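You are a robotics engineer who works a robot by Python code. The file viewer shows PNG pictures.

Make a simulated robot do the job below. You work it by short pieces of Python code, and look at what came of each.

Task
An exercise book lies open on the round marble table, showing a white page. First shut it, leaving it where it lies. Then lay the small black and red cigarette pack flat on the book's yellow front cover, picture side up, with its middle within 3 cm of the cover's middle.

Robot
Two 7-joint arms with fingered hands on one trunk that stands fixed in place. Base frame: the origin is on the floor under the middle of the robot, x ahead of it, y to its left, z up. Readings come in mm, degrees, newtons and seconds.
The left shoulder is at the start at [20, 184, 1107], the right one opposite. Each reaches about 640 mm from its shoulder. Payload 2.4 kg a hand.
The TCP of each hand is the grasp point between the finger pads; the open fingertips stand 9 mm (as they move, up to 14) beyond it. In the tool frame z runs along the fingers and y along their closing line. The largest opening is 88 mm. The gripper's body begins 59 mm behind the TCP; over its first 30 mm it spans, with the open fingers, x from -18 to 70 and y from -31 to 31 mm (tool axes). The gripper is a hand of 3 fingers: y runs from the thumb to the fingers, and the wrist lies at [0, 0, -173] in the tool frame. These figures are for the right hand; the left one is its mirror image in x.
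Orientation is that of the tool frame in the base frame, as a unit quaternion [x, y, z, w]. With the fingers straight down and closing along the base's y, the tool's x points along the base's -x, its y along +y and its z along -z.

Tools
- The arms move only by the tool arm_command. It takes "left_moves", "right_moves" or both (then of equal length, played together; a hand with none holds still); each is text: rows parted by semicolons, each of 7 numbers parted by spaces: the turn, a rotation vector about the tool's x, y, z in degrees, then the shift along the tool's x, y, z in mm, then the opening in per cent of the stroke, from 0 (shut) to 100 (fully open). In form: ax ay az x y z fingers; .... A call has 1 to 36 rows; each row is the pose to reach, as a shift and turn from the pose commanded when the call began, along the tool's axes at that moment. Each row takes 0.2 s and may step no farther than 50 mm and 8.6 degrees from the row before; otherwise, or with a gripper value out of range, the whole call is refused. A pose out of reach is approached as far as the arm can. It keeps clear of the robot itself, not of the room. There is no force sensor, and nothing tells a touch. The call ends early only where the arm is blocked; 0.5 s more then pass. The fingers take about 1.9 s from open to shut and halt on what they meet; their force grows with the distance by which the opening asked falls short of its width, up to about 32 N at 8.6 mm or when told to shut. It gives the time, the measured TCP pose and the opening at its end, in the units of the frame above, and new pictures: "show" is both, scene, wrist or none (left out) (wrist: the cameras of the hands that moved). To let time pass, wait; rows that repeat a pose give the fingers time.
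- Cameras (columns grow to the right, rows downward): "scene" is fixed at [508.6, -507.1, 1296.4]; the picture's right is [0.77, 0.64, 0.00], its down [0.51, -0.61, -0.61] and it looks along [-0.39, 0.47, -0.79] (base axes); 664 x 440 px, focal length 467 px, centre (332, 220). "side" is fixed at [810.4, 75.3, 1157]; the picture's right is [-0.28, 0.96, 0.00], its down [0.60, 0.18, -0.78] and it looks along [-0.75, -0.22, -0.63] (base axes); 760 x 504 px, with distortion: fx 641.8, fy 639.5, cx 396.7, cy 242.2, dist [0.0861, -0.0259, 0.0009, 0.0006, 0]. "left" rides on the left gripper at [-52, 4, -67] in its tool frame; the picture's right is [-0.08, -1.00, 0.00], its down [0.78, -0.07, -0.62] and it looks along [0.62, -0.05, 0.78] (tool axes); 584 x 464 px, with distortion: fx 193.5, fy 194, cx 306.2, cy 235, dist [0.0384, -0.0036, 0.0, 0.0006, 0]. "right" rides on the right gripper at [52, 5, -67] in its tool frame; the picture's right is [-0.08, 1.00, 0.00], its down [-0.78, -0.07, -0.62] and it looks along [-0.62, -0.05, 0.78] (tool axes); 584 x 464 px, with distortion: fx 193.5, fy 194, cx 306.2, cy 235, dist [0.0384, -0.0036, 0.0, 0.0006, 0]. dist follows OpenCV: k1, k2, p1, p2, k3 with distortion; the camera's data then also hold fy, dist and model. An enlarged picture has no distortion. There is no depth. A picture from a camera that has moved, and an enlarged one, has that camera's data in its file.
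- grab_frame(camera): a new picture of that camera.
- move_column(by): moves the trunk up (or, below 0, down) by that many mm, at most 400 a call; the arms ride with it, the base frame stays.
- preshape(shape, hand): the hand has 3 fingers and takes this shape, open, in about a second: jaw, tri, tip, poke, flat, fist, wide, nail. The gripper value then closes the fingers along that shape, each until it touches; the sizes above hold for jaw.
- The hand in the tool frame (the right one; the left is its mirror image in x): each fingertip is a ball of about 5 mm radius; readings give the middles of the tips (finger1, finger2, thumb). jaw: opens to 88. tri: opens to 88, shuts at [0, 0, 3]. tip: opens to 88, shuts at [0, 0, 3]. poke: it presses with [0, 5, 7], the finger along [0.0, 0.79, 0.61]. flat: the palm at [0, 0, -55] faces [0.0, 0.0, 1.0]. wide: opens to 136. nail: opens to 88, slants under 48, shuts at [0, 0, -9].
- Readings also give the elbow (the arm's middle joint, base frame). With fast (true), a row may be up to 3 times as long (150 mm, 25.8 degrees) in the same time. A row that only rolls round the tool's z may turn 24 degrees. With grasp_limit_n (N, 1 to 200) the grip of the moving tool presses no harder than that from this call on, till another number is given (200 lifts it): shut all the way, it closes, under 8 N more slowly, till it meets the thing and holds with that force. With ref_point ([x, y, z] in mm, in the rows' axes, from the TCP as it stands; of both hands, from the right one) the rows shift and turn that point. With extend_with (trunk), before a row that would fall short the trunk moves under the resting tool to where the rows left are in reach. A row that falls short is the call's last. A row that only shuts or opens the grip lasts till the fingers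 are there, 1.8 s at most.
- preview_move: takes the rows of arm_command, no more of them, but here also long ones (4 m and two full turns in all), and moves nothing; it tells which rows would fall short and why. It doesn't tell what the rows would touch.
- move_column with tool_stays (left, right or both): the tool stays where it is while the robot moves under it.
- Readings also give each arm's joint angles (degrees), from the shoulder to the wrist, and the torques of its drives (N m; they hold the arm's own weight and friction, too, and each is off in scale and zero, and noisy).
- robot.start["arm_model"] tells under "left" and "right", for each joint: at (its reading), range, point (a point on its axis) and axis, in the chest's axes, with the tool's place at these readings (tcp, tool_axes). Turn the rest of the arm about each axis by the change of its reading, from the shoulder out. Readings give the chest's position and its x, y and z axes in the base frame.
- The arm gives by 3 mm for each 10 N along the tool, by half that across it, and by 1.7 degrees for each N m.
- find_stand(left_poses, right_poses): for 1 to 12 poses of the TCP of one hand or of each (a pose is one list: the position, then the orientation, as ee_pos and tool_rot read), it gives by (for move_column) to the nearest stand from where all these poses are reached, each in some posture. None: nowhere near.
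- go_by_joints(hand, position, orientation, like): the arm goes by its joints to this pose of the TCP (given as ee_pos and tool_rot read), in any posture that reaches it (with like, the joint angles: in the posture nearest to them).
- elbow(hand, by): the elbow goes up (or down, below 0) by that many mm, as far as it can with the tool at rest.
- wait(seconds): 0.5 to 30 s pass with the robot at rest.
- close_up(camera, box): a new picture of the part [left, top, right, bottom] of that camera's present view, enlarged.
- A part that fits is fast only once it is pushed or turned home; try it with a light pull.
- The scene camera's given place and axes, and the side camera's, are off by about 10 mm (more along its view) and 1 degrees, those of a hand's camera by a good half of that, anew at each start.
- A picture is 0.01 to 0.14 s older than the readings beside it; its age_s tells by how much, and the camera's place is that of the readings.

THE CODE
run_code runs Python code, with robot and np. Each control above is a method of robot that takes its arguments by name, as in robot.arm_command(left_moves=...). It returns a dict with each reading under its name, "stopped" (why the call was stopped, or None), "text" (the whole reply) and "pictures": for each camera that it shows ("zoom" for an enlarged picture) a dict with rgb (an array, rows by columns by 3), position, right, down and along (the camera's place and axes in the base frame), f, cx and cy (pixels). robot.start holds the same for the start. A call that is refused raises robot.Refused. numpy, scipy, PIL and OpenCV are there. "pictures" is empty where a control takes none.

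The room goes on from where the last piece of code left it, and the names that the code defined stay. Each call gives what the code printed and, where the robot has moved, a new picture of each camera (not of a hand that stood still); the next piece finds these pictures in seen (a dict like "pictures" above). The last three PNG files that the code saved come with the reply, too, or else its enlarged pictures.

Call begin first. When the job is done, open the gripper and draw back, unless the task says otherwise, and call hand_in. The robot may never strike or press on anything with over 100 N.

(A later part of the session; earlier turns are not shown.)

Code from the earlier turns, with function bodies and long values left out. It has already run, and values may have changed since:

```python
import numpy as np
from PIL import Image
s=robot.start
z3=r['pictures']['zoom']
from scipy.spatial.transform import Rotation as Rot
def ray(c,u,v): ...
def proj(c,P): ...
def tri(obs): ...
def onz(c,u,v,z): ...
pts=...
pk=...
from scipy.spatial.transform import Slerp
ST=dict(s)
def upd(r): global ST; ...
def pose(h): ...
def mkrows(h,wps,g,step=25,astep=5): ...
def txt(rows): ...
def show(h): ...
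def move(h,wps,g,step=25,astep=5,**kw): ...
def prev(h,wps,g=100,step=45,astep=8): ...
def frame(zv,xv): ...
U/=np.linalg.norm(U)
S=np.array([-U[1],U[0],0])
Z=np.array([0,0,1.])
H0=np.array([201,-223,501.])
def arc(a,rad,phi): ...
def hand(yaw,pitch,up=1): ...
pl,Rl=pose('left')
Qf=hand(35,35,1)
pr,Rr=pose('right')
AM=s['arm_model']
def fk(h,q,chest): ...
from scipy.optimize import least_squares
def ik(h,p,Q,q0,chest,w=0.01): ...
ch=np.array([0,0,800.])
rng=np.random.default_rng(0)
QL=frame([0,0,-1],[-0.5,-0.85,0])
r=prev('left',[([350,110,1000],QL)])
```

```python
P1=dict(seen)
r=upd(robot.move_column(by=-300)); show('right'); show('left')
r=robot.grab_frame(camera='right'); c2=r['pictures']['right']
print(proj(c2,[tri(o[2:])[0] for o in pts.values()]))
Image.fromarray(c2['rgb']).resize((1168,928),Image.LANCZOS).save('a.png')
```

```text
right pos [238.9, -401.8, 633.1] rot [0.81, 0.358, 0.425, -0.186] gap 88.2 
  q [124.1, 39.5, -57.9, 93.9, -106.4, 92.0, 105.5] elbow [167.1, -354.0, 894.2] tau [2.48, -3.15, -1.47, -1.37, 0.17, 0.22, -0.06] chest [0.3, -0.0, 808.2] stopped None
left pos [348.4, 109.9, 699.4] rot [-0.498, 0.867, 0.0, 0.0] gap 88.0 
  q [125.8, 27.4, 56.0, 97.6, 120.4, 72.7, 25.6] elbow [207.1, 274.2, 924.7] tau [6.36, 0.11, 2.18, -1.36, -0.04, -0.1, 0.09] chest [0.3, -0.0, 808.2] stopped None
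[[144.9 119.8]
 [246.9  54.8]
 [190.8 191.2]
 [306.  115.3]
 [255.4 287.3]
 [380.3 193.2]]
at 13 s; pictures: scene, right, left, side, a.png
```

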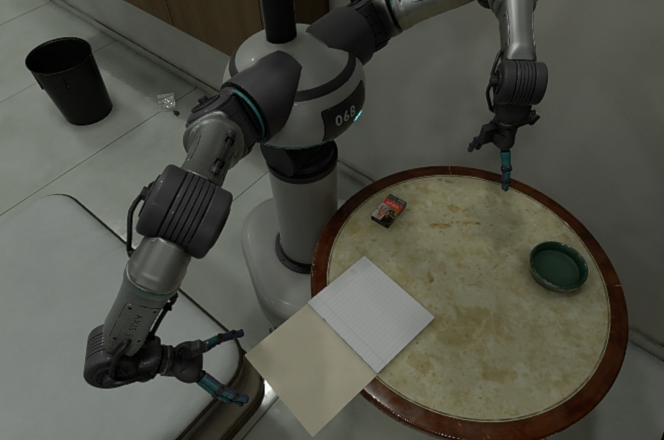

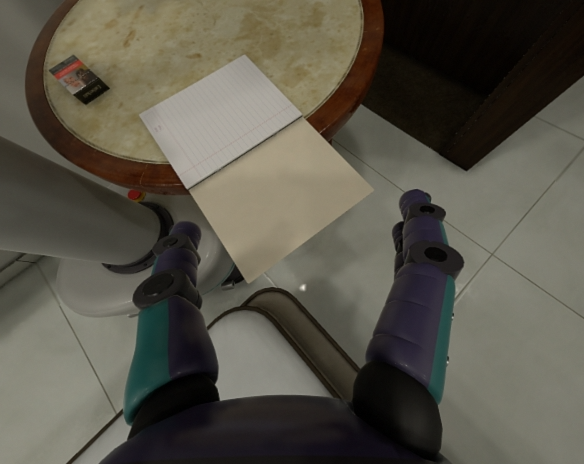

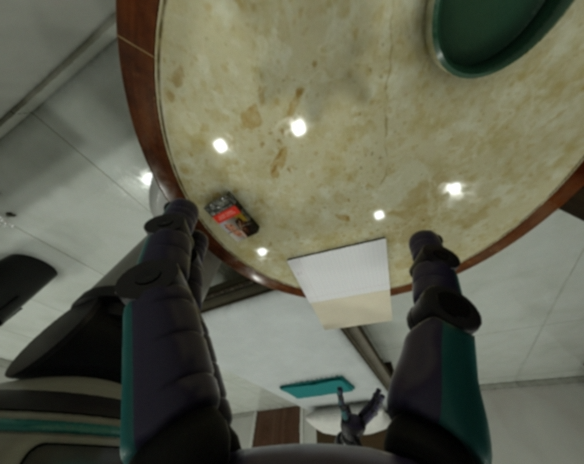

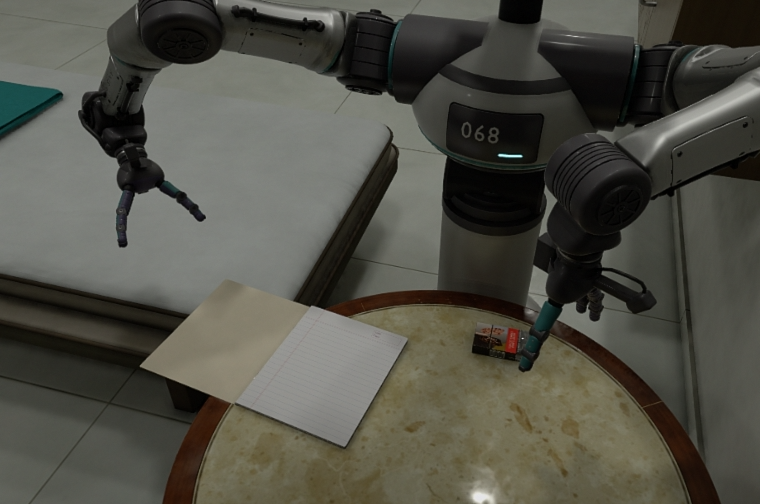

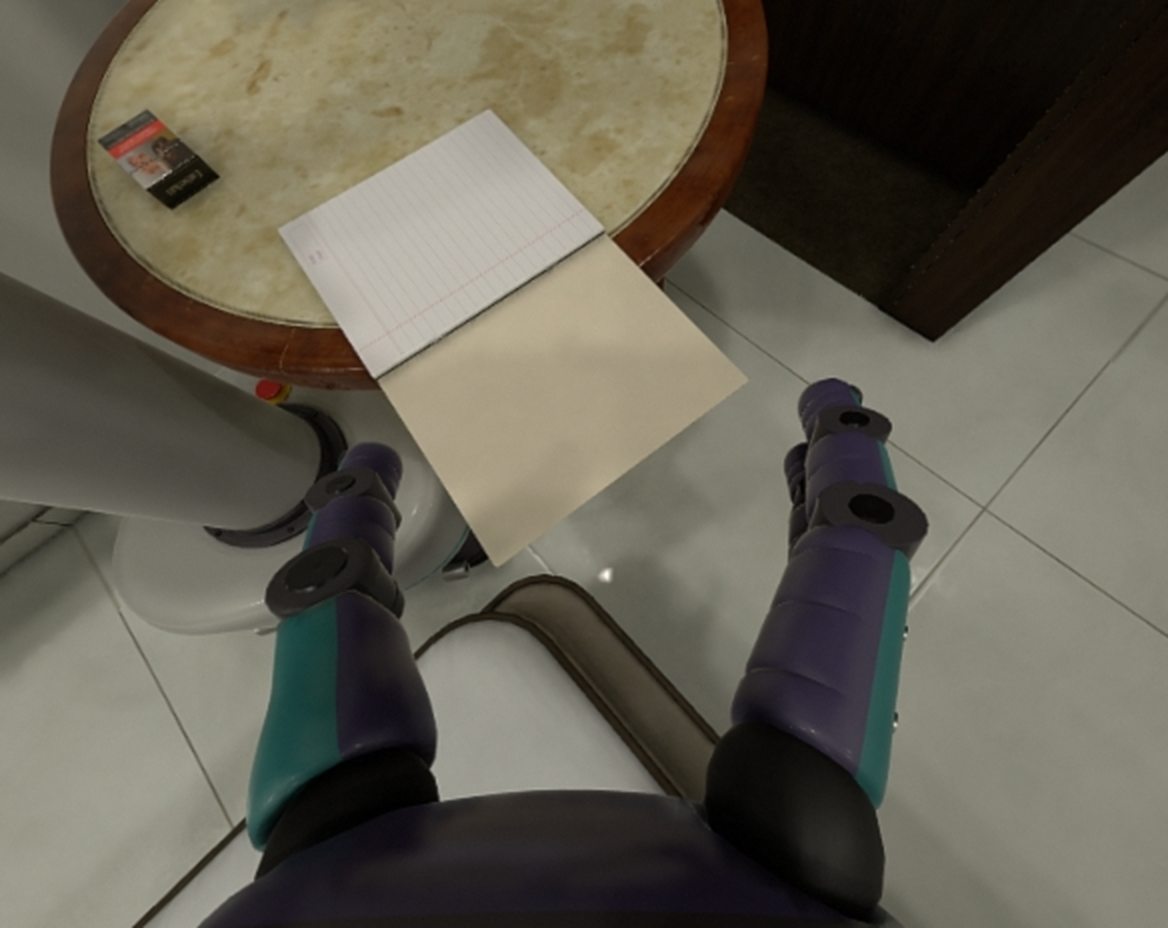

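```python
P2=dict(seen)
OBS=[]
names=['side','scene','left','right']
for k,o in list(pts.items())+list(pk.items()):
    for n,(c,u,v) in zip(names,o): OBS.append((k,n,c,u,v))
for k,(u,v) in {'page_near_out':(278,230),'page_far_out':(490,109),'spine_near':(376,378),'spine_far':(604,231),'cov_near':(497,567),'cov_far':(748,380),'far_+y':(147,110),'near_+y':(99,140)}.items(): OBS.append((k,'right',c2,u/2,v/2))
for k,(u,v) in {'page_near_out':(232,205),'page_far_out':(282,171),'spine_near':(259,244),'spine_far':(311,207),'cov_near':(289,287),'cov_far':(344,246)}.items(): OBS.append((k,'right',P1['right'],u,v))
for k,(u,v) in {'page_near_out':(295,190),'page_far_out':(353,173),'cov_near':(318,255),'cov_far':(365,245)}.items(): OBS.append((k,'left',P1['left'],u,v))
for k,(u,v) in {'page_near_out':(287,260),'page_far_out':(386,238),'cov_near':(325,329),'cov_far':(392,320)}.items(): OBS.append((k,'left',P2['left'],u,v))
def corr(c,e):
    M=np.c_[c['right'],c['down'],c['along']];d=dict(c);d['position']=np.array(c['position'])+M@e[:3]
    M2=M@Rot.from_rotvec(np.radians(e[3:])).as_matrix();d['right'],d['down'],d['along']=M2.T;return d
def BA():
    global E,PT
    keys=sorted({o[0] for o in OBS})
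    x0=np.r_[np.zeros(24),np.concatenate([tri([o[2:] for o in OBS if o[0]==k])[0] for k in keys])]
    def f(x):
        e=dict(zip(names,x[:24].reshape(4,6)));P=dict(zip(keys,x[24:].reshape(-1,3)));res=[]
        for k,n,c,u,v in OBS:
            o,d=ray(corr(c,e[n]),u,v);w=P[k]-o
            res+=list(np.cross(w,d)/np.hypot(0.7,np.linalg.norm(w)/c['f']*0.7))
        for n in names:
            sg=np.array([6,6,10,.7,.7,.7]) if n in('side','scene') else np.array([3,3,5,.4,.4,.4])
            res+=list(e[n]/sg)
        return np.array(res)
    o=least_squares(f,x0,loss='soft_l1');E=dict(zip(names,o.x[:24].reshape(4,6)));PT=dict(zip(keys,o.x[24:].reshape(-1,3)))
    print('rms',np.sqrt(np.mean(o.fun**2)))
    for n in names:print(n,E[n].round(2).tolist())
    for k in keys:print(k,PT[k])
BA()
```

```text
rms 0.5980157065641508
side [1.99, -1.79, 15.99, -0.06, 0.44, -0.2]
scene [1.73, -0.94, 7.61, 0.14, -0.37, 0.97]
left [0.34, 0.16, 2.51, -0.02, 0.01, 0.08]
right [8.32, 0.2, 1.65, -0.12, -0.82, -0.1]
cov_far [ 360.3 -389.5  499.4]
cov_near [ 181.5 -364.1  500. ]
far_+y [216.4  87.9 515. ]
far_-y [219.5  15.1 513.9]
near_+y [174.   86.3 514.3]
near_-y [176.7  13.3 513.3]
page_far_out [402.6 -96.4 504.4]
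page_near_out [223.3 -70.8 505.1]
spine_far [ 381.  -244.9  502.6]
spine_near [ 201.9 -219.3  503.9]
at 13 s; pictures: none, as the robot has not moved
```

```python
U=np.array([179,-25.6,0]);U/=np.linalg.norm(U);S=np.array([-U[1],U[0],0]);H0=np.array([201.5,-220,501.])
Qf=hand(35,33,1)
TH=np.array([0,-50,3.])
def tcp_for(tip,Q=None): Q=Qf if Q is None else Q; return tip-Q.apply(TH)
def thumb():
    p,Q=pose('right');t=p+Q.apply(ST['right_fingertips'][2]);d=t-H0
    print('thumb',t,'a,s,z',np.array([d@U,d@S,d[2]]),'r',round(np.hypot(d@S,d[2]),1),'phi',round(np.degrees(np.arctan2(d[2],-d@S)),1))
w=[(tcp_for(arc(60,172,0)+Z*40),Qf),(tcp_for(arc(60,172,0)-Z*33),Qf)]
full=w+[(tcp_for(arc(60,122,0)-Z*33),Qf)]+[(tcp_for(arc(60,120,f)),Qf) for f in range(0,171,15)]
r=prev('right',full)
if 'every row' in r['text']:
    move('right',w,100,step=15); thumb()
```

```text
every row is in reach
right fingertips at the last pose, as now bent (base frame): [[352.0, -177.0, 537.0], [346.0, -183.0, 523.0], [276.0, -113.0, 531.0]]
right pos [271.4, -433.2, 469.6] rot [0.806, 0.35, 0.437, -0.19] gap 88.2 
  q [55.8, 51.9, -5.9, 31.0, -91.5, 89.2, 124.5] elbow [129.3, -373.8, 707.3] tau [2.92, 4.43, -1.24, -1.1, 0.2, 0.24, -0.08] chest [0.3, -0.0, 808.3] stopped None
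thumb [ 236.7 -397.2  468.3] a,s,z [  59.9 -170.5  -32.7] r 173.6 phi -10.9
at 16 s; pictures: scene, right, side
```

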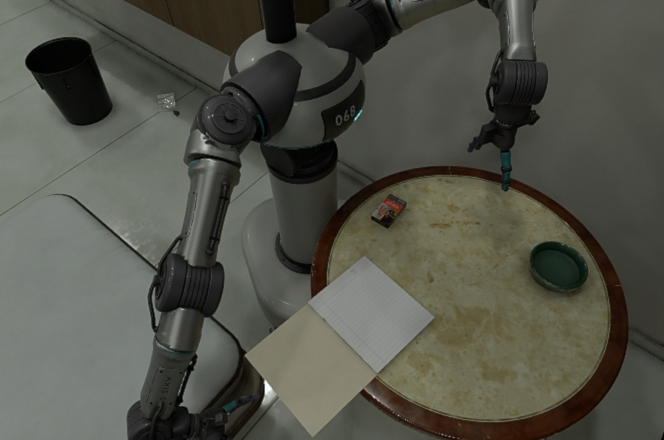

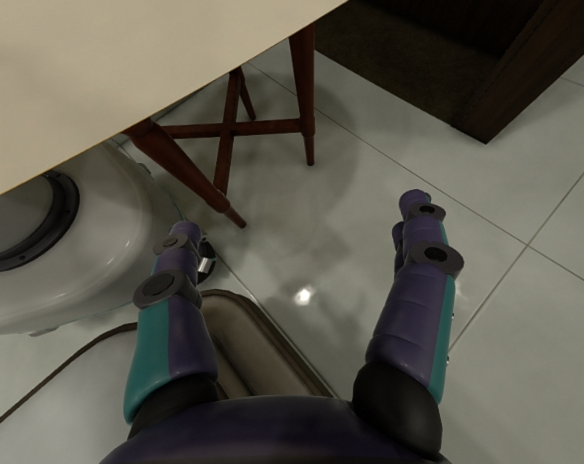

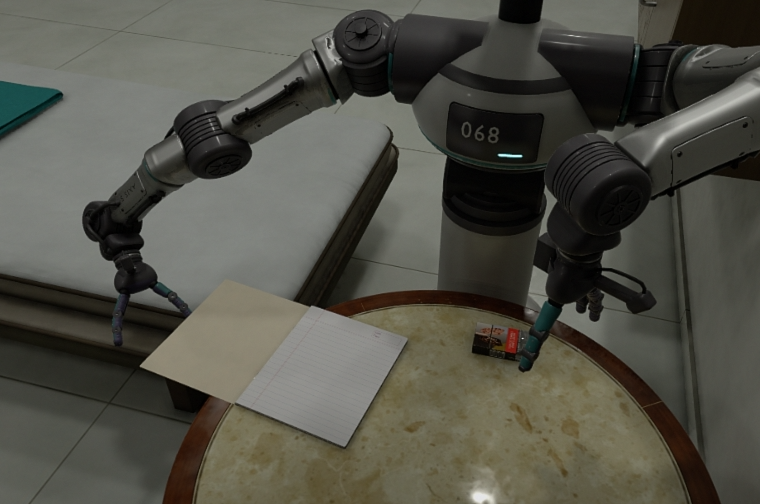

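```python
P3=dict(seen)
w=[(tcp_for(arc(62,122,0)-Z*33),Qf)]+[(tcp_for(arc(62,120,f)),Qf) for f in (-5,0,5,10,15,20,25)]
move('right',w,100,step=7); thumb()
```

```text
right pos [281.0, -372.8, 553.3] rot [0.806, 0.35, 0.437, -0.189] gap 88.2 
  q [109.4, 44.8, -34.3, 86.3, -101.1, 79.4, 105.3] elbow [177.1, -362.2, 834.5] tau [3.49, -2.6, -1.42, -0.73, 0.04, 0.45, -0.03] chest [0.9, 0.2, 804.7] stopped None
thumb [ 246.3 -336.8  551.9] a,s,z [  60.9 -109.3   50.9] r 120.6 phi 25.0
at 21 s; pictures: scene, right, side
```

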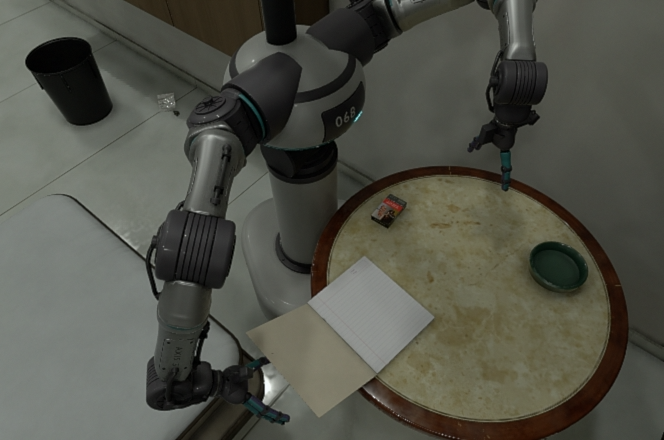

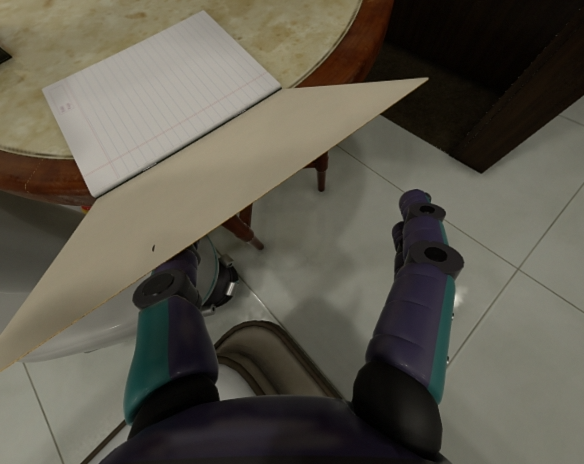

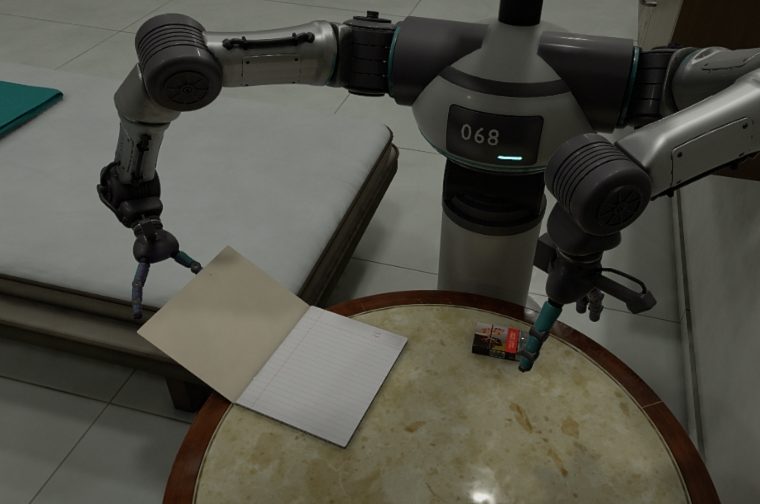

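```python
w=[(tcp_for(arc(65,120,f)),Qf) for f in range(28,77,3)]
move('right',w,100,step=10); thumb()
```

```text
right pos [298.3, -294.7, 618.0] rot [0.806, 0.35, 0.437, -0.189] gap 88.2 
  q [129.1, 28.4, -39.5, 114.0, -95.6, 72.7, 100.9] elbow [190.8, -316.6, 919.3] tau [3.69, -3.28, -0.9, -0.68, 0.09, 0.31, -0.06] chest [0.9, 0.3, 805.1] stopped None
thumb [ 263.6 -258.7  616.6] a,s,z [ 67.  -29.5 115.6] r 119.3 phi 75.7
at 25 s; pictures: scene, right, side
```

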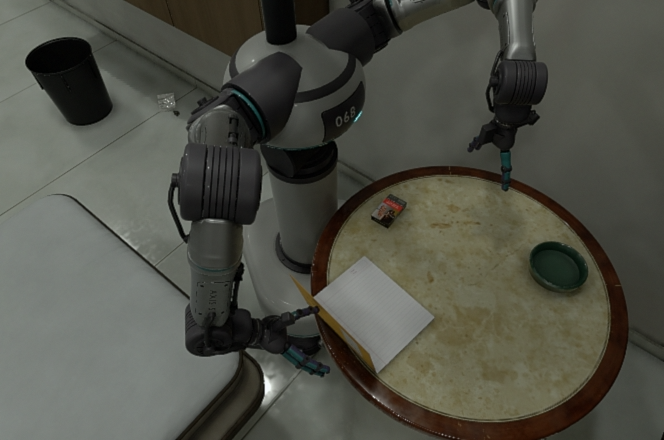

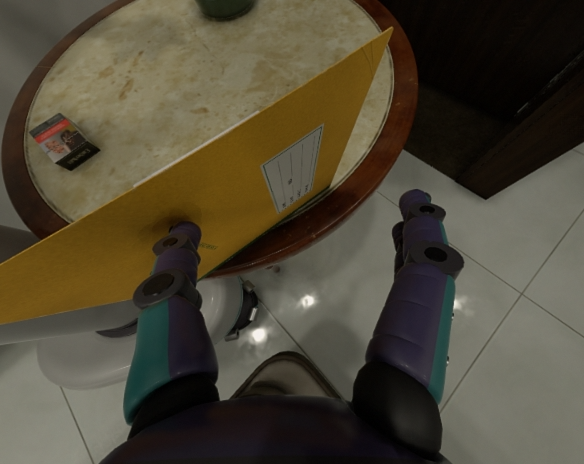

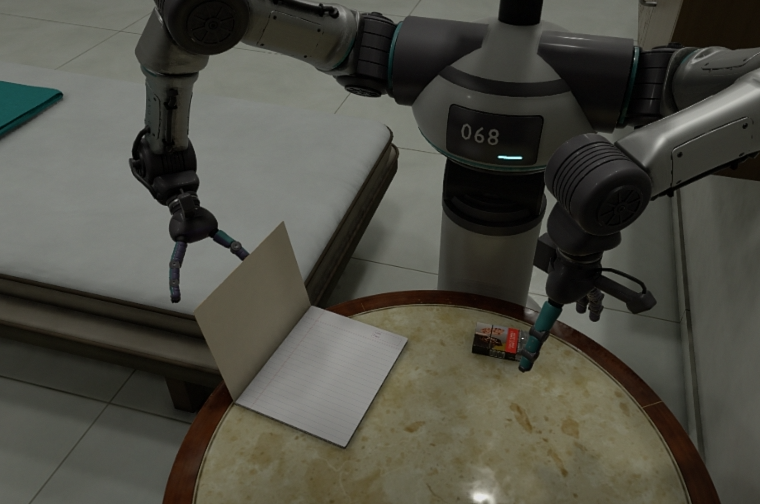

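```python
w=[(tcp_for(arc(67,119,f)),Qf) for f in range(79,126,3)]
move('right',w,100,step=10); thumb()
```

```text
right pos [311.2, -198.7, 601.9] rot [0.807, 0.35, 0.435, -0.193] gap 88.2 
  q [126.3, 20.0, -22.3, 127.3, -75.6, 64.3, 88.8] elbow [215.6, -275.2, 915.9] tau [3.78, -2.21, -0.22, -0.26, 0.1, 0.33, -0.08] chest [0.9, 0.3, 805.1] stopped None
thumb [ 276.4 -162.8  600.9] a,s,z [66.1 67.2 99.9] r 120.4 phi 123.9
at 28 s; pictures: scene, right, side
```

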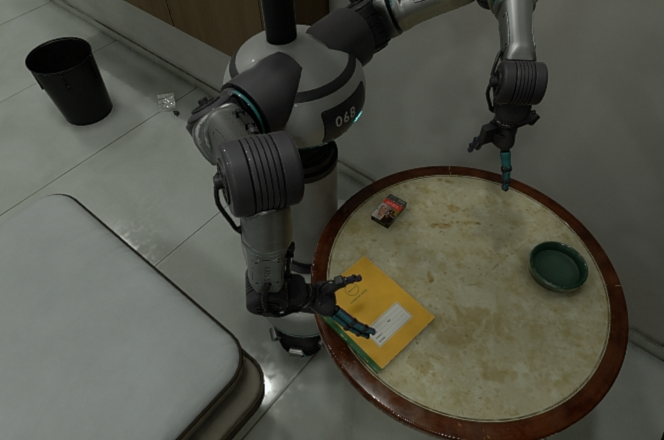

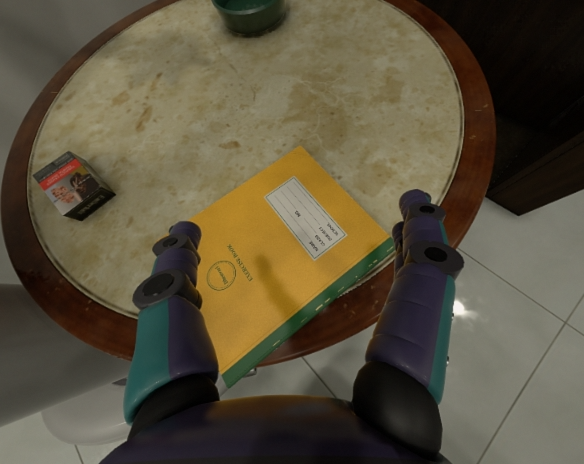

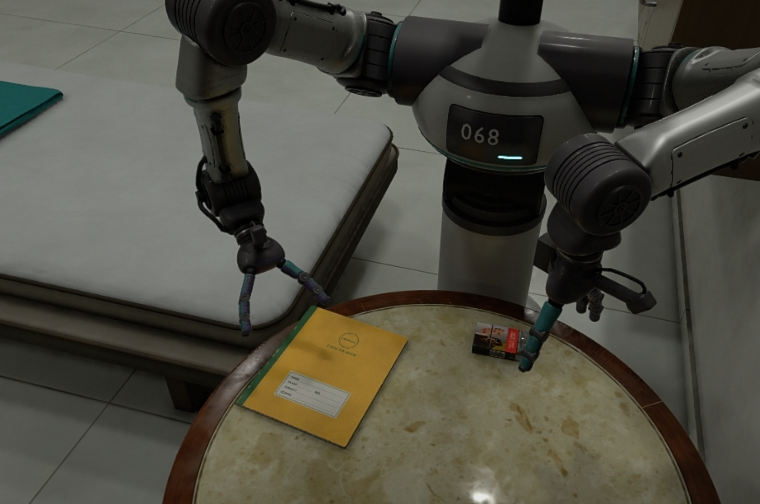

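```python
P4=dict(seen)
upd(robot.move_column(by=130))
pl,Rl=pose('left')
w=[([400,200,830],Rl)]
r=prev('left',w)
if 'every row' in r['text']: move('left',w,100)
show('right')
pc=np.mean([PT[k] for k in pk],0); Lg=(PT['far_+y']+PT['near_+y']-PT['far_-y']-PT['near_-y']);Lg[2]=0;Lg/=np.linalg.norm(Lg)
Qp=frame([0,0,-1],Lg);print(pc,Lg.round(3).tolist())
bc=np.mean([PT[k] for k in('page_far_out','page_near_out','spine_far','spine_near')],0);print(bc)
prev('right',[([290,-120,640],Qp),([pc[0],pc[1],600],Qp),([pc[0],pc[1],505],Qp),([pc[0],pc[1],570],Qp),([bc[0],bc[1],570],Qp),([bc[0],bc[1],508],Qp)])
```

```text
every row is in reach
left fingertips at the last pose, as now bent (base frame): [[361.0, 233.0, 827.0], [353.0, 219.0, 827.0], [442.0, 176.0, 827.0]]
left pos [400.0, 200.6, 830.8] rot [-0.498, 0.867, 0.0, 0.0] gap 88.0 
  q [122.1, 35.0, 53.1, 80.3, 118.9, 79.2, 3.6] elbow [205.1, 307.0, 1034.2] tau [7.15, -0.51, 2.0, -1.45, -0.02, -0.1, 0.09] chest [1.1, -0.9, 934.9] stopped None
right pos [309.6, -198.1, 731.6] rot [0.807, 0.349, 0.436, -0.193] gap 88.2 
  q [126.6, 20.4, -22.2, 127.2, -75.8, 63.8, 88.9] elbow [212.6, -278.8, 1045.1] tau [3.93, -1.66, -0.46, -0.13, 0.03, 0.34, -0.04] chest [1.1, -0.9, 934.9] stopped None
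[196.6  50.6 514.1] [-0.04, 0.999, 0.0]
[ 302.2 -157.8  504. ]
every row is in reach
right fingertips at the last pose, as now bent (base frame): [[353.0, -149.0, 504.0], [353.0, -165.0, 504.0], [254.0, -161.0, 505.0]]
at 32 s; pictures: scene, right, left, side
```

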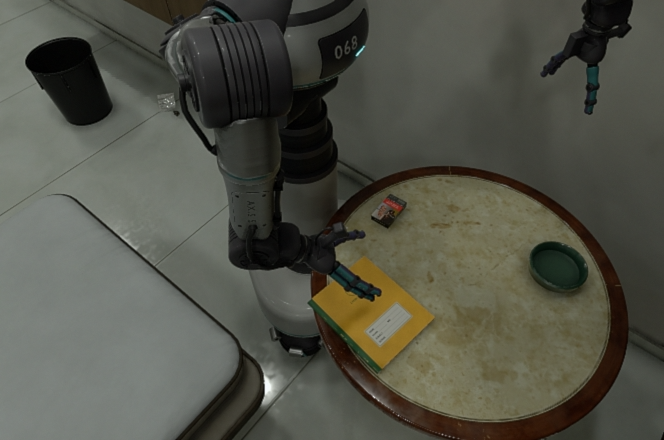

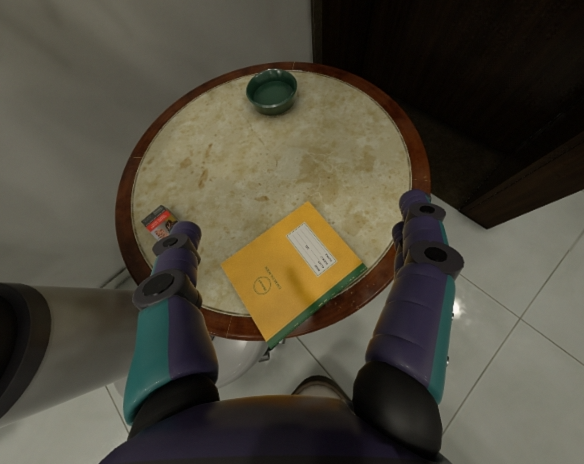

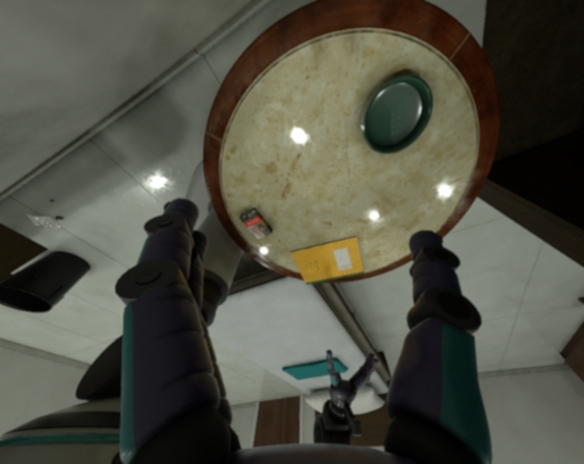

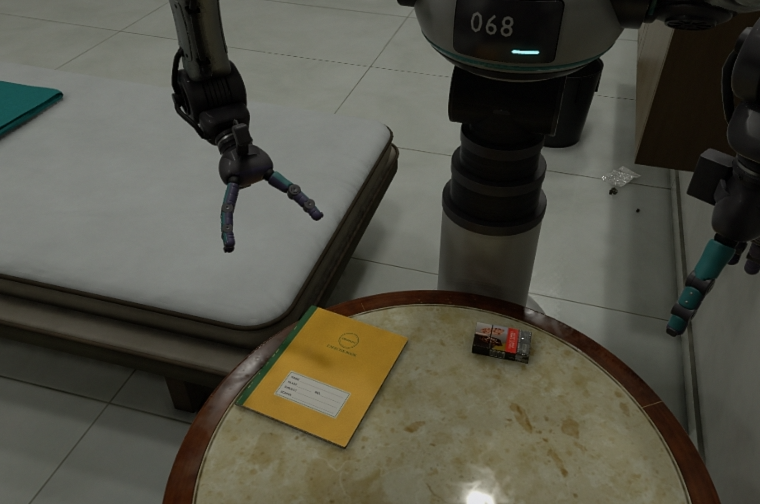

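```python
P5=dict(seen)
move('right',[([290,-120,660],Qp),([pc[0],pc[1],590],Qp)],100)
c6=robot.grab_frame(camera='right')['pictures']['right']
uv=proj(corr(c6,E['right']),[PT[k] for k in pk]);print(uv)
m=uv.mean(0)
zz6=robot.close_up(camera='right',box=[int(m[0]-75),int(m[1]-60),int(m[0]+75),int(m[1]+60)])['pictures']['zoom']
print(list(pk),proj(corr(zz6,E['right']),[PT[k] for k in pk]))
Image.fromarray(zz6['rgb']).save('a.png')
```

```text
right pos [198.2, 49.9, 589.0] rot [0.692, 0.722, -0.002, 0.001] gap 88.2 
  q [90.3, -15.4, 46.4, 98.3, -97.3, -47.0, 114.1] elbow [244.8, -102.3, 919.1] tau [3.98, 0.08, 1.96, 0.0, -0.02, 0.16, -0.06] chest [-0.9, -0.4, 931.6] stopped None
[[277.  214.4]
 [326.9 211. ]
 [323.9 107.2]
 [254.6 114.4]]
['near_-y', 'far_-y', 'far_+y', 'near_+y'] [[221.2 434.9]
 [416.3 421.8]
 [403.3  23.8]
 [136.3  51.6]]
at 38 s; pictures: scene, right, side, a.png
```

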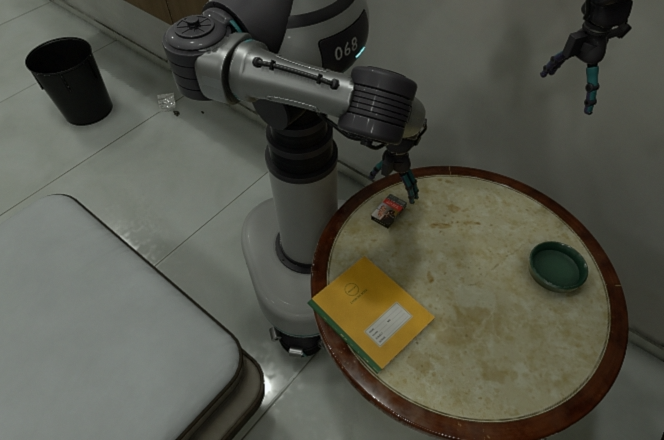

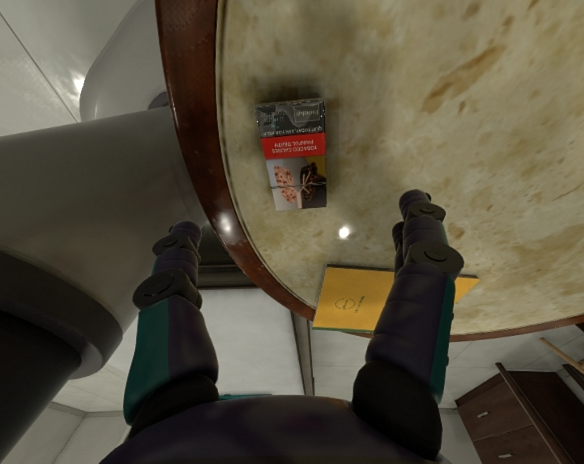

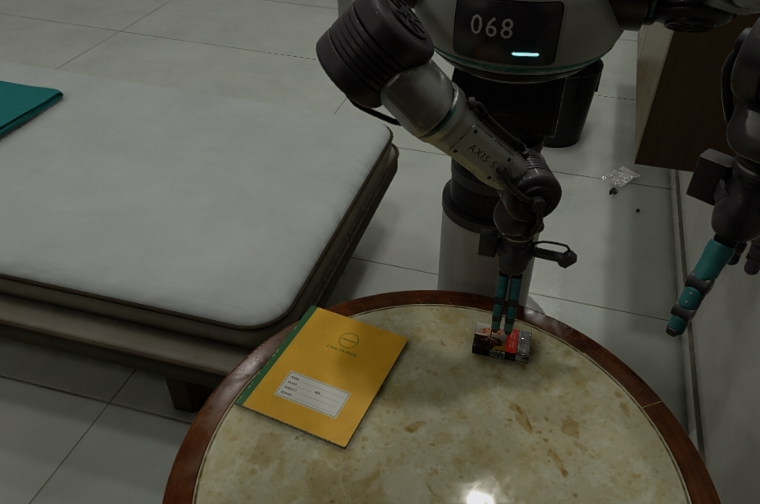

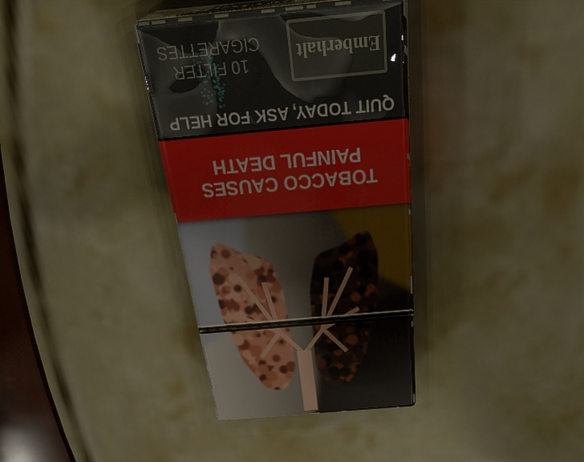

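```python
for k,(u,v) in {'near_-y':(217,420),'far_-y':(415,406),'near_+y':(136,24),'far_+y':(407,-2)}.items(): OBS.append((k,'right',zz6,u,v))
for n,(c,u,v) in zip(['side','right','scene'],[(z3,223,324),(zp_right,103,361),(zp_scene,314,386)]): OBS.append(('bot',n,c,u,v))
BA()
pc=np.mean([PT[k] for k in pk],0); Lg=(PT['far_+y']+PT['near_+y']-PT['far_-y']-PT['near_-y']);Lg[2]=0;Lg/=np.linalg.norm(Lg)
Qp=frame([0,0,-1],Lg);print(pc,Lg.round(3).tolist())
move('right',[([pc[0],pc[1],545],Qp)],75,step=8)
print(ST['right_fingertips'])
c7=robot.grab_frame(camera='right')['pictures']['right']
print(proj(corr(c7,E['right']),[PT[k] for k in pk]))
p,Q=pose('right');tips=p+Q.apply(ST['right_fingertips']);print(tips,proj(corr(c7,E['right']),tips),proj(c7,tips))
Image.fromarray(c7['rgb']).resize((1168,928),Image.LANCZOS).save('a.png')
zs=robot.close_up(camera='side',box=[430,270,580,380])['pictures']['zoom'];Image.fromarray((255*(zs['rgb']/255.)**0.6).astype(np.uint8)).save('b.png');print(proj(corr(zs,E['side']),tips))
zc=robot.close_up(camera='scene',box=[340,160,450,240])['pictures']['zoom'];Image.fromarray((255*(zc['rgb']/255.)**0.6).astype(np.uint8)).save('c.png');print(proj(corr(zc,E['scene']),tips))
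```

```text
rms 0.6261964565584949
side [0.53, -3.32, 11.69, -0.19, 0.6, -0.09]
scene [-2.03, -2.86, 7.16, -0.03, -0.09, 1.05]
left [0.37, -0.52, 2.33, -0.0, 0.02, 0.19]
right [8.2, 1.64, 1.69, -0.01, -0.76, 0.03]
bot [221.4  16.7 500.1]
cov_far [ 360.4 -390.4  498.6]
cov_near [ 181.1 -364.3  499. ]
far_+y [216.7  89.9 513.5]
far_-y [219.5  16.8 512.4]
near_+y [174.   88.5 512.6]
near_-y [176.4  15.  511.8]
page_far_out [403.5 -96.5 503.4]
page_near_out [224.  -70.1 504.1]
spine_far [ 381.6 -245.4  501.6]
spine_near [ 202.  -219.1  502.8]
[196.6  52.5 512.6] [-0.036, 0.999, 0.0]
right pos [197.0, 52.3, 544.7] rot [0.696, 0.718, 0.003, 0.0] gap 62.9 
  q [78.1, -14.0, 45.8, 89.5, -105.2, -49.6, 112.0] elbow [237.8, -105.3, 866.3] tau [4.02, -1.09, 2.28, 0.5, -0.01, 0.06, -0.04] chest [0.3, -0.6, 931.0] stopped None
[[8.2, 38.3, 3.0], [-8.0, 38.4, 4.3], [-0.1, -37.9, 2.7]]
[[268.1 246.2]
 [330.4 242.1]
 [326.8 115.9]
 [232.  125.9]]
[[235.   61.7 541.9]
 [235.6  45.5 540.5]
 [159.1  51.  541.8]] [[376.9 203.6]
 [371.7 232.8]
 [205.6 232.8]] [[392.3 208.3]
 [385.  236.4]
 [222.1 236.3]]
[[393.6 348.2]
 [334.2 340.7]
 [394.8 153.9]]
[[401.4 257.7]
 [378.3 287.3]
 [220.  179.6]]
at 40 s; pictures: scene, right, side, a.png, b.png, c.png
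```

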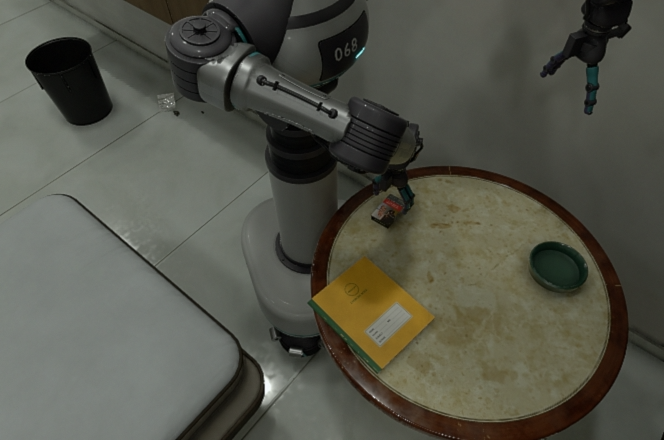

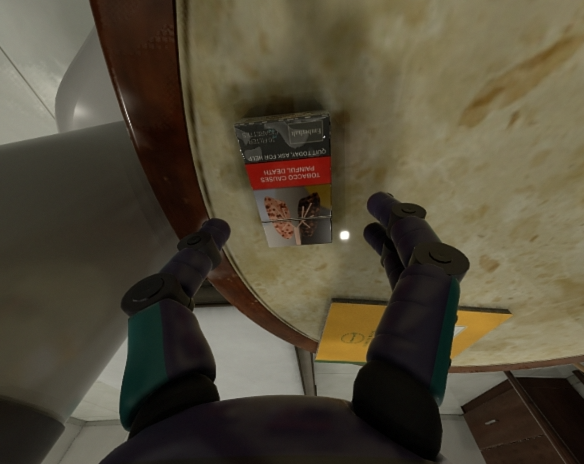

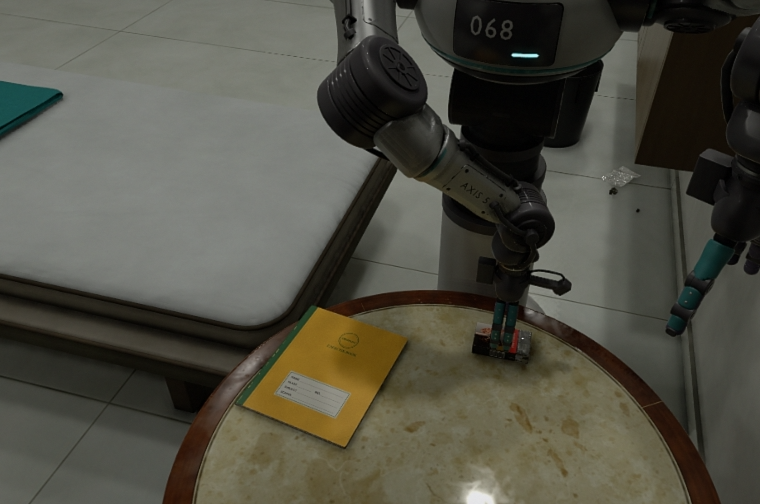

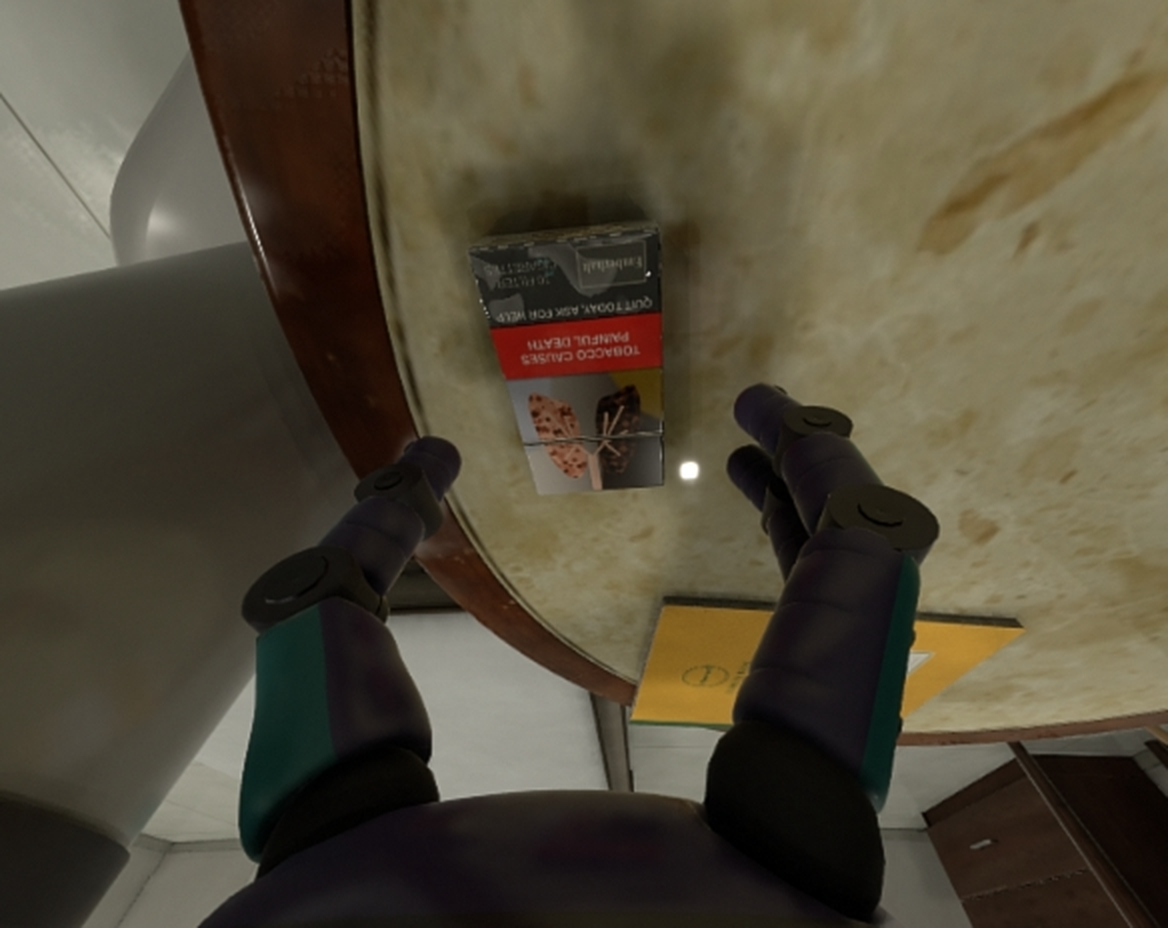

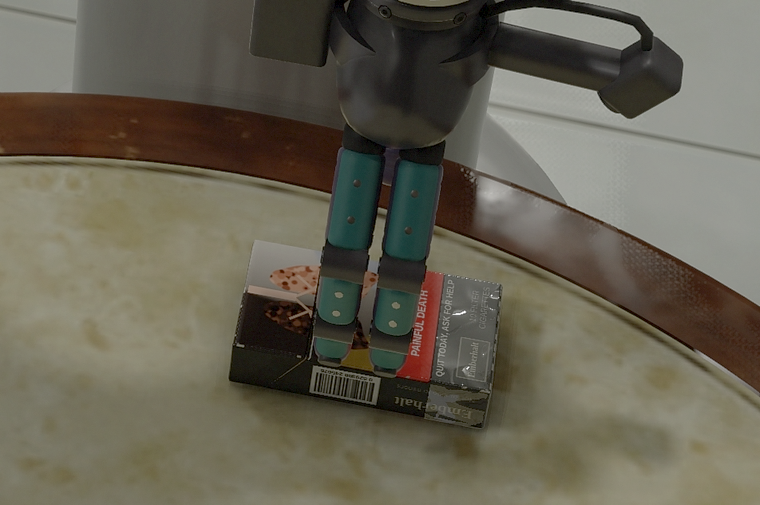

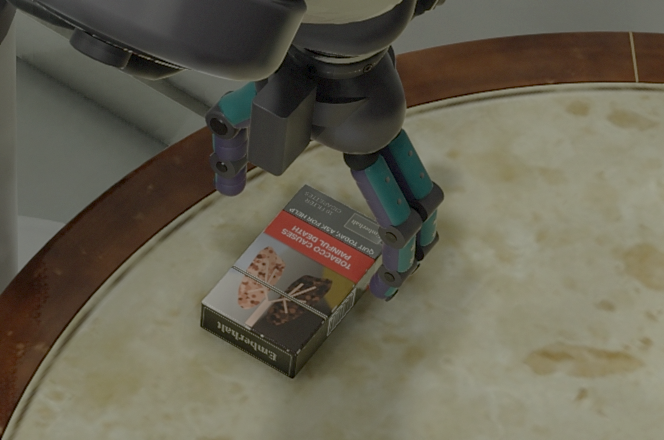

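```python
move('right',[([pc[0],pc[1],520],Qp),([pc[0],pc[1],515],Qp),([pc[0],pc[1],510.5],Qp)],75,step=6)
p,Q=pose('right');tips=p+Q.apply(ST['right_fingertips']);print(tips)
def gam(z,n): Image.fromarray((255*(z['rgb']/255.)**0.6).astype(np.uint8)).save(n)
zs=robot.close_up(camera='side',box=[440,300,560,380])['pictures']['zoom'];gam(zs,'b.png')
zc=robot.close_up(camera='scene',box=[340,170,450,240])['pictures']['zoom'];gam(zc,'c.png')
```

```text
right pos [196.8, 52.4, 510.8] rot [0.696, 0.718, -0.001, 0.0] gap 66.0 
  q [69.2, -14.0, 45.0, 80.0, -107.9, -49.5, 107.1] elbow [226.2, -108.5, 833.1] tau [3.88, -1.84, 2.1, 0.52, -0.01, 0.09, -0.03] chest [0.6, -0.1, 932.4] stopped None
[[234.5  62.1 508. ]
 [234.7  45.6 508. ]
 [157.8  51.  508.5]]
at 42 s; pictures: scene, right, side, b.png, c.png
```

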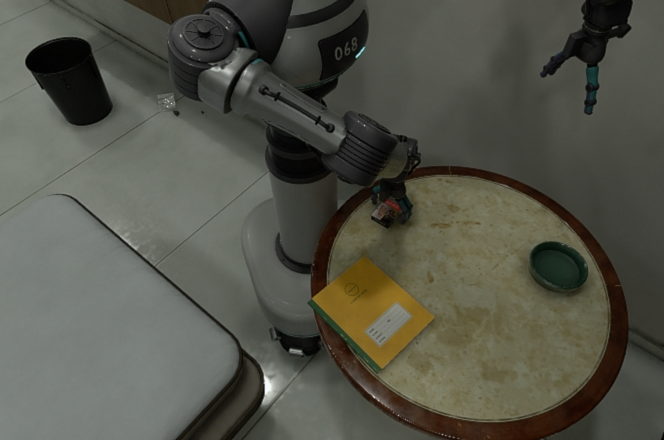

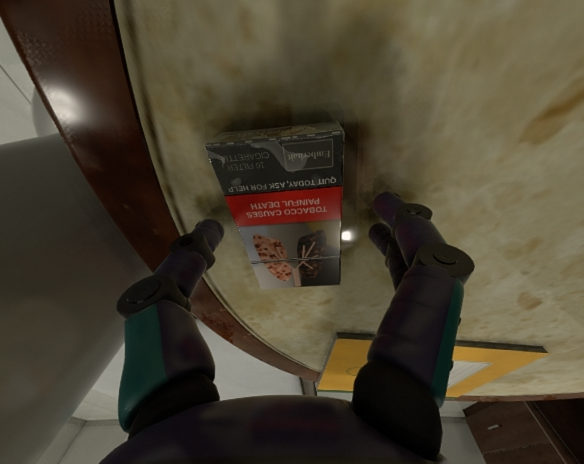

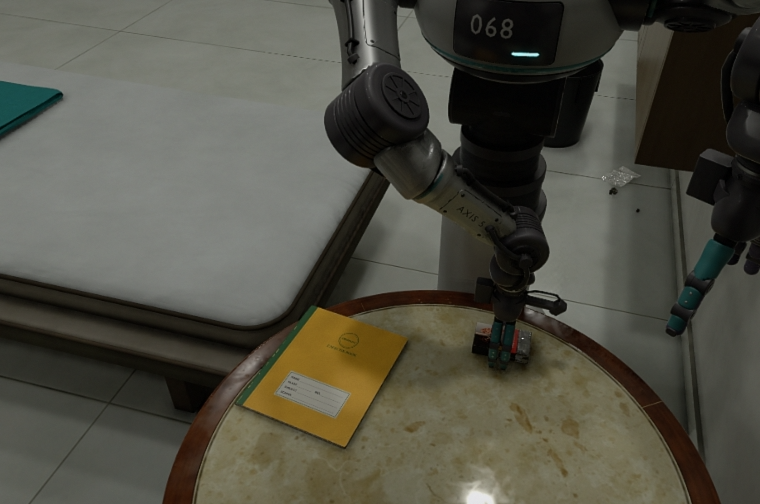

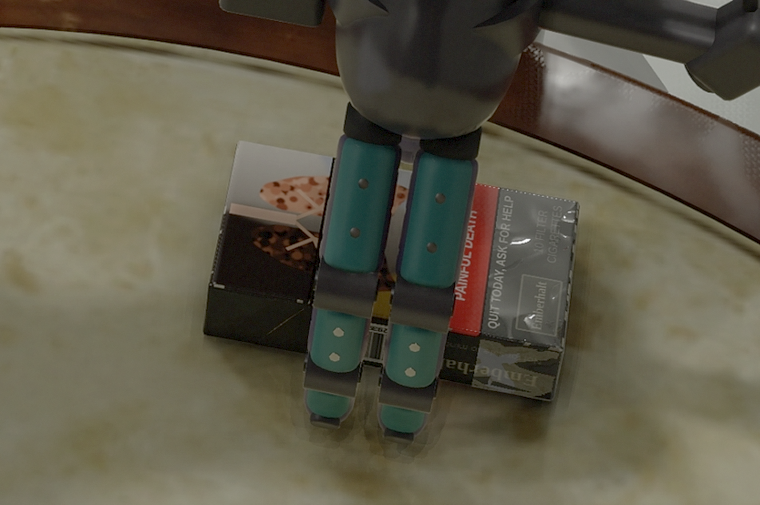

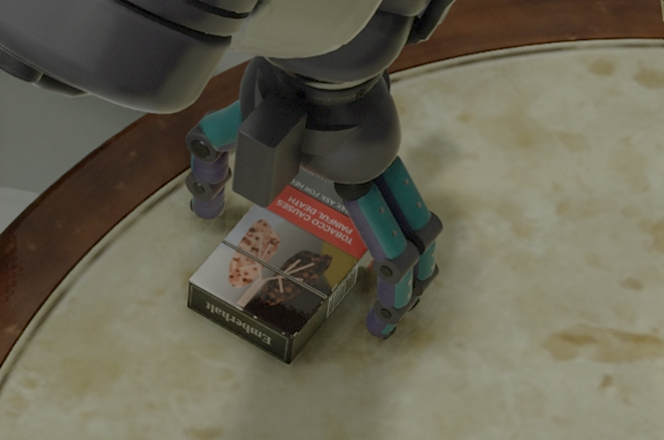

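```python
move('right',[([pc[0]-3,pc[1],510.0],Qp)],75)
r=upd(robot.arm_command(right_moves='0 0 0 0 0 0 0; 0 0 0 0 0 0 0; 0 0 0 0 0 0 0',grasp_limit_n=6)); show('right'); print(ST['right_fingertips'])
r=upd(robot.wait(seconds=0.7)); show('right'); print(ST['right_fingertips'])
zs=robot.close_up(camera='side',box=[440,300,560,380])['pictures']['zoom'];gam(zs,'b.png')
zc=robot.close_up(camera='scene',box=[340,170,450,240])['pictures']['zoom'];gam(zc,'c.png')
```

```text
right pos [194.2, 54.3, 510.2] rot [0.693, 0.721, -0.001, 0.0] gap 66.0 
  q [69.1, -14.3, 44.7, 80.5, -108.3, -49.5, 107.6] elbow [225.9, -110.6, 834.6] tau [3.67, -1.72, 1.99, 0.58, 0.02, 0.03, -0.04] chest [0.6, -0.1, 932.4] stopped None
right pos [194.2, 54.3, 510.2] rot [0.693, 0.721, -0.001, 0.0] gap 38.6 
  q [69.1, -14.3, 44.7, 80.4, -108.3, -49.5, 107.6] elbow [225.9, -106.4, 833.6] tau [3.84, -1.44, 2.09, 0.42, 0.04, 0.05, -0.05] chest [0.6, -0.1, 932.4] stopped None
[[7.2, 21.8, 3.8], [-8.5, 22.1, 2.9], [-0.9, -27.9, 3.0]]
right pos [194.2, 54.3, 510.2] rot [0.693, 0.721, -0.001, 0.0] gap 38.6 
  q [69.1, -14.3, 44.7, 80.4, -108.3, -49.5, 107.6] elbow [225.9, -106.4, 833.6] tau [3.89, -1.43, 2.32, 0.62, 0.04, 0.05, -0.04] chest [0.6, -0.1, 932.4] stopped None
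[[8.2, 21.6, 4.6], [-8.1, 21.4, 3.8], [-0.9, -27.9, 3.0]]
at 45 s; pictures: scene, right, side, b.png, c.png
```

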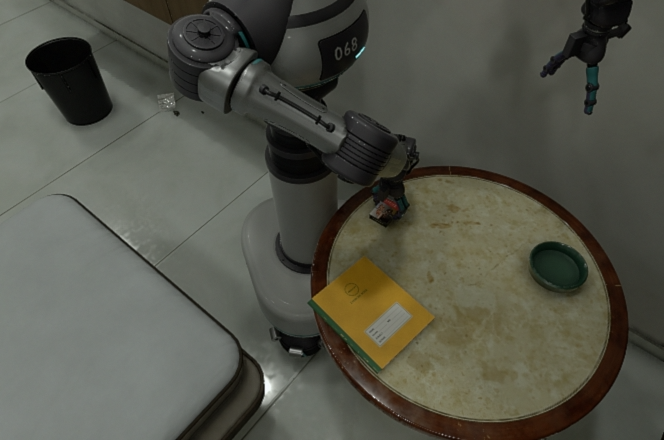

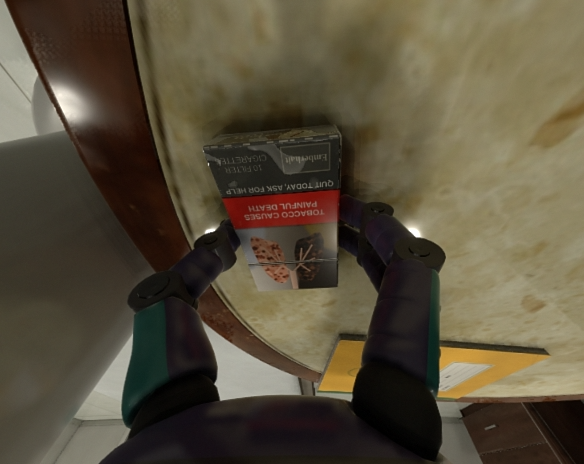

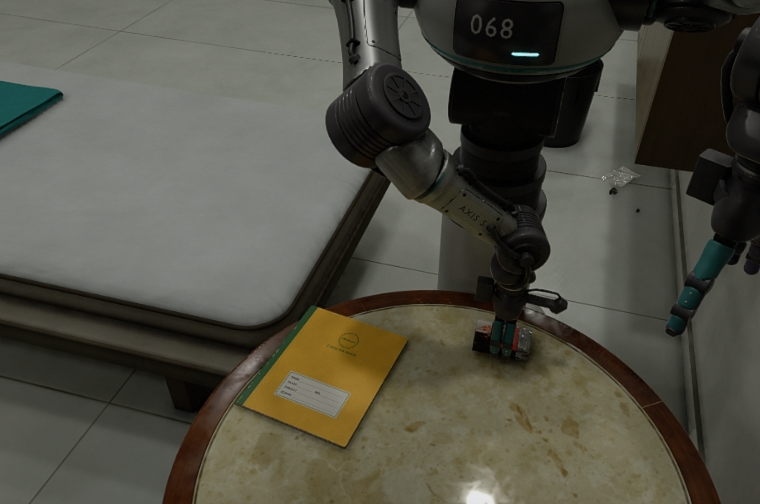

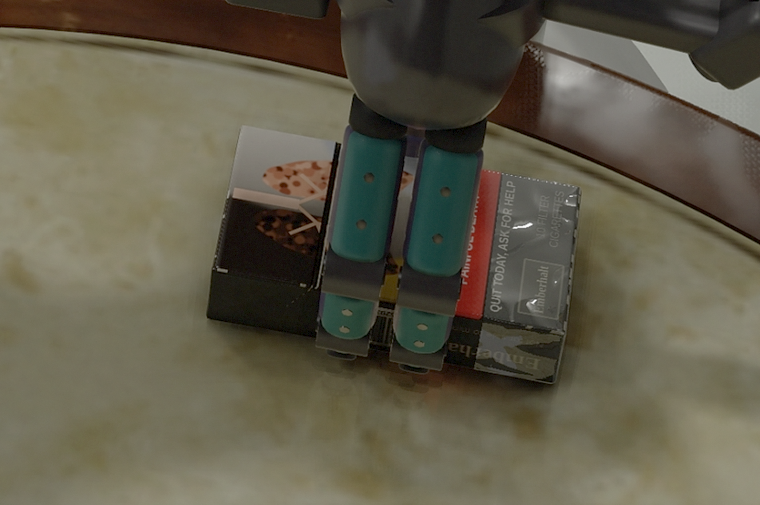

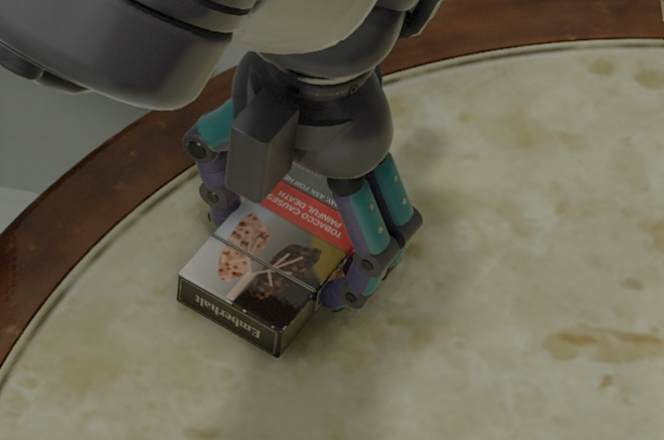

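```python
P8=dict(seen); pg,Qg=pose('right')
move('right',[(pg+Z*40,Qg)],0,step=8); print(ST['right_fingertips'])
zs=robot.close_up(camera='side',box=[440,285,560,365])['pictures']['zoom'];gam(zs,'b.png')
zb=robot.close_up(camera='side',box=[220,295,430,455])['pictures']['zoom'];gam(zb,'c.png')
```

```text
right pos [193.4, 53.1, 551.0] rot [0.693, 0.721, -0.002, -0.001] gap 38.6 
  q [76.5, -12.0, 49.1, 90.9, -106.9, -53.5, 111.0] elbow [241.3, -117.1, 861.9] tau [4.3, -0.45, 2.57, 0.88, 0.04, -0.01, -0.03] chest [-0.1, 0.9, 931.6] stopped None
[[8.2, 21.6, 4.6], [-8.1, 21.4, 3.8], [-0.9, -27.9, 3.0]]
at 47 s; pictures: scene, right, side, b.png, c.png
```

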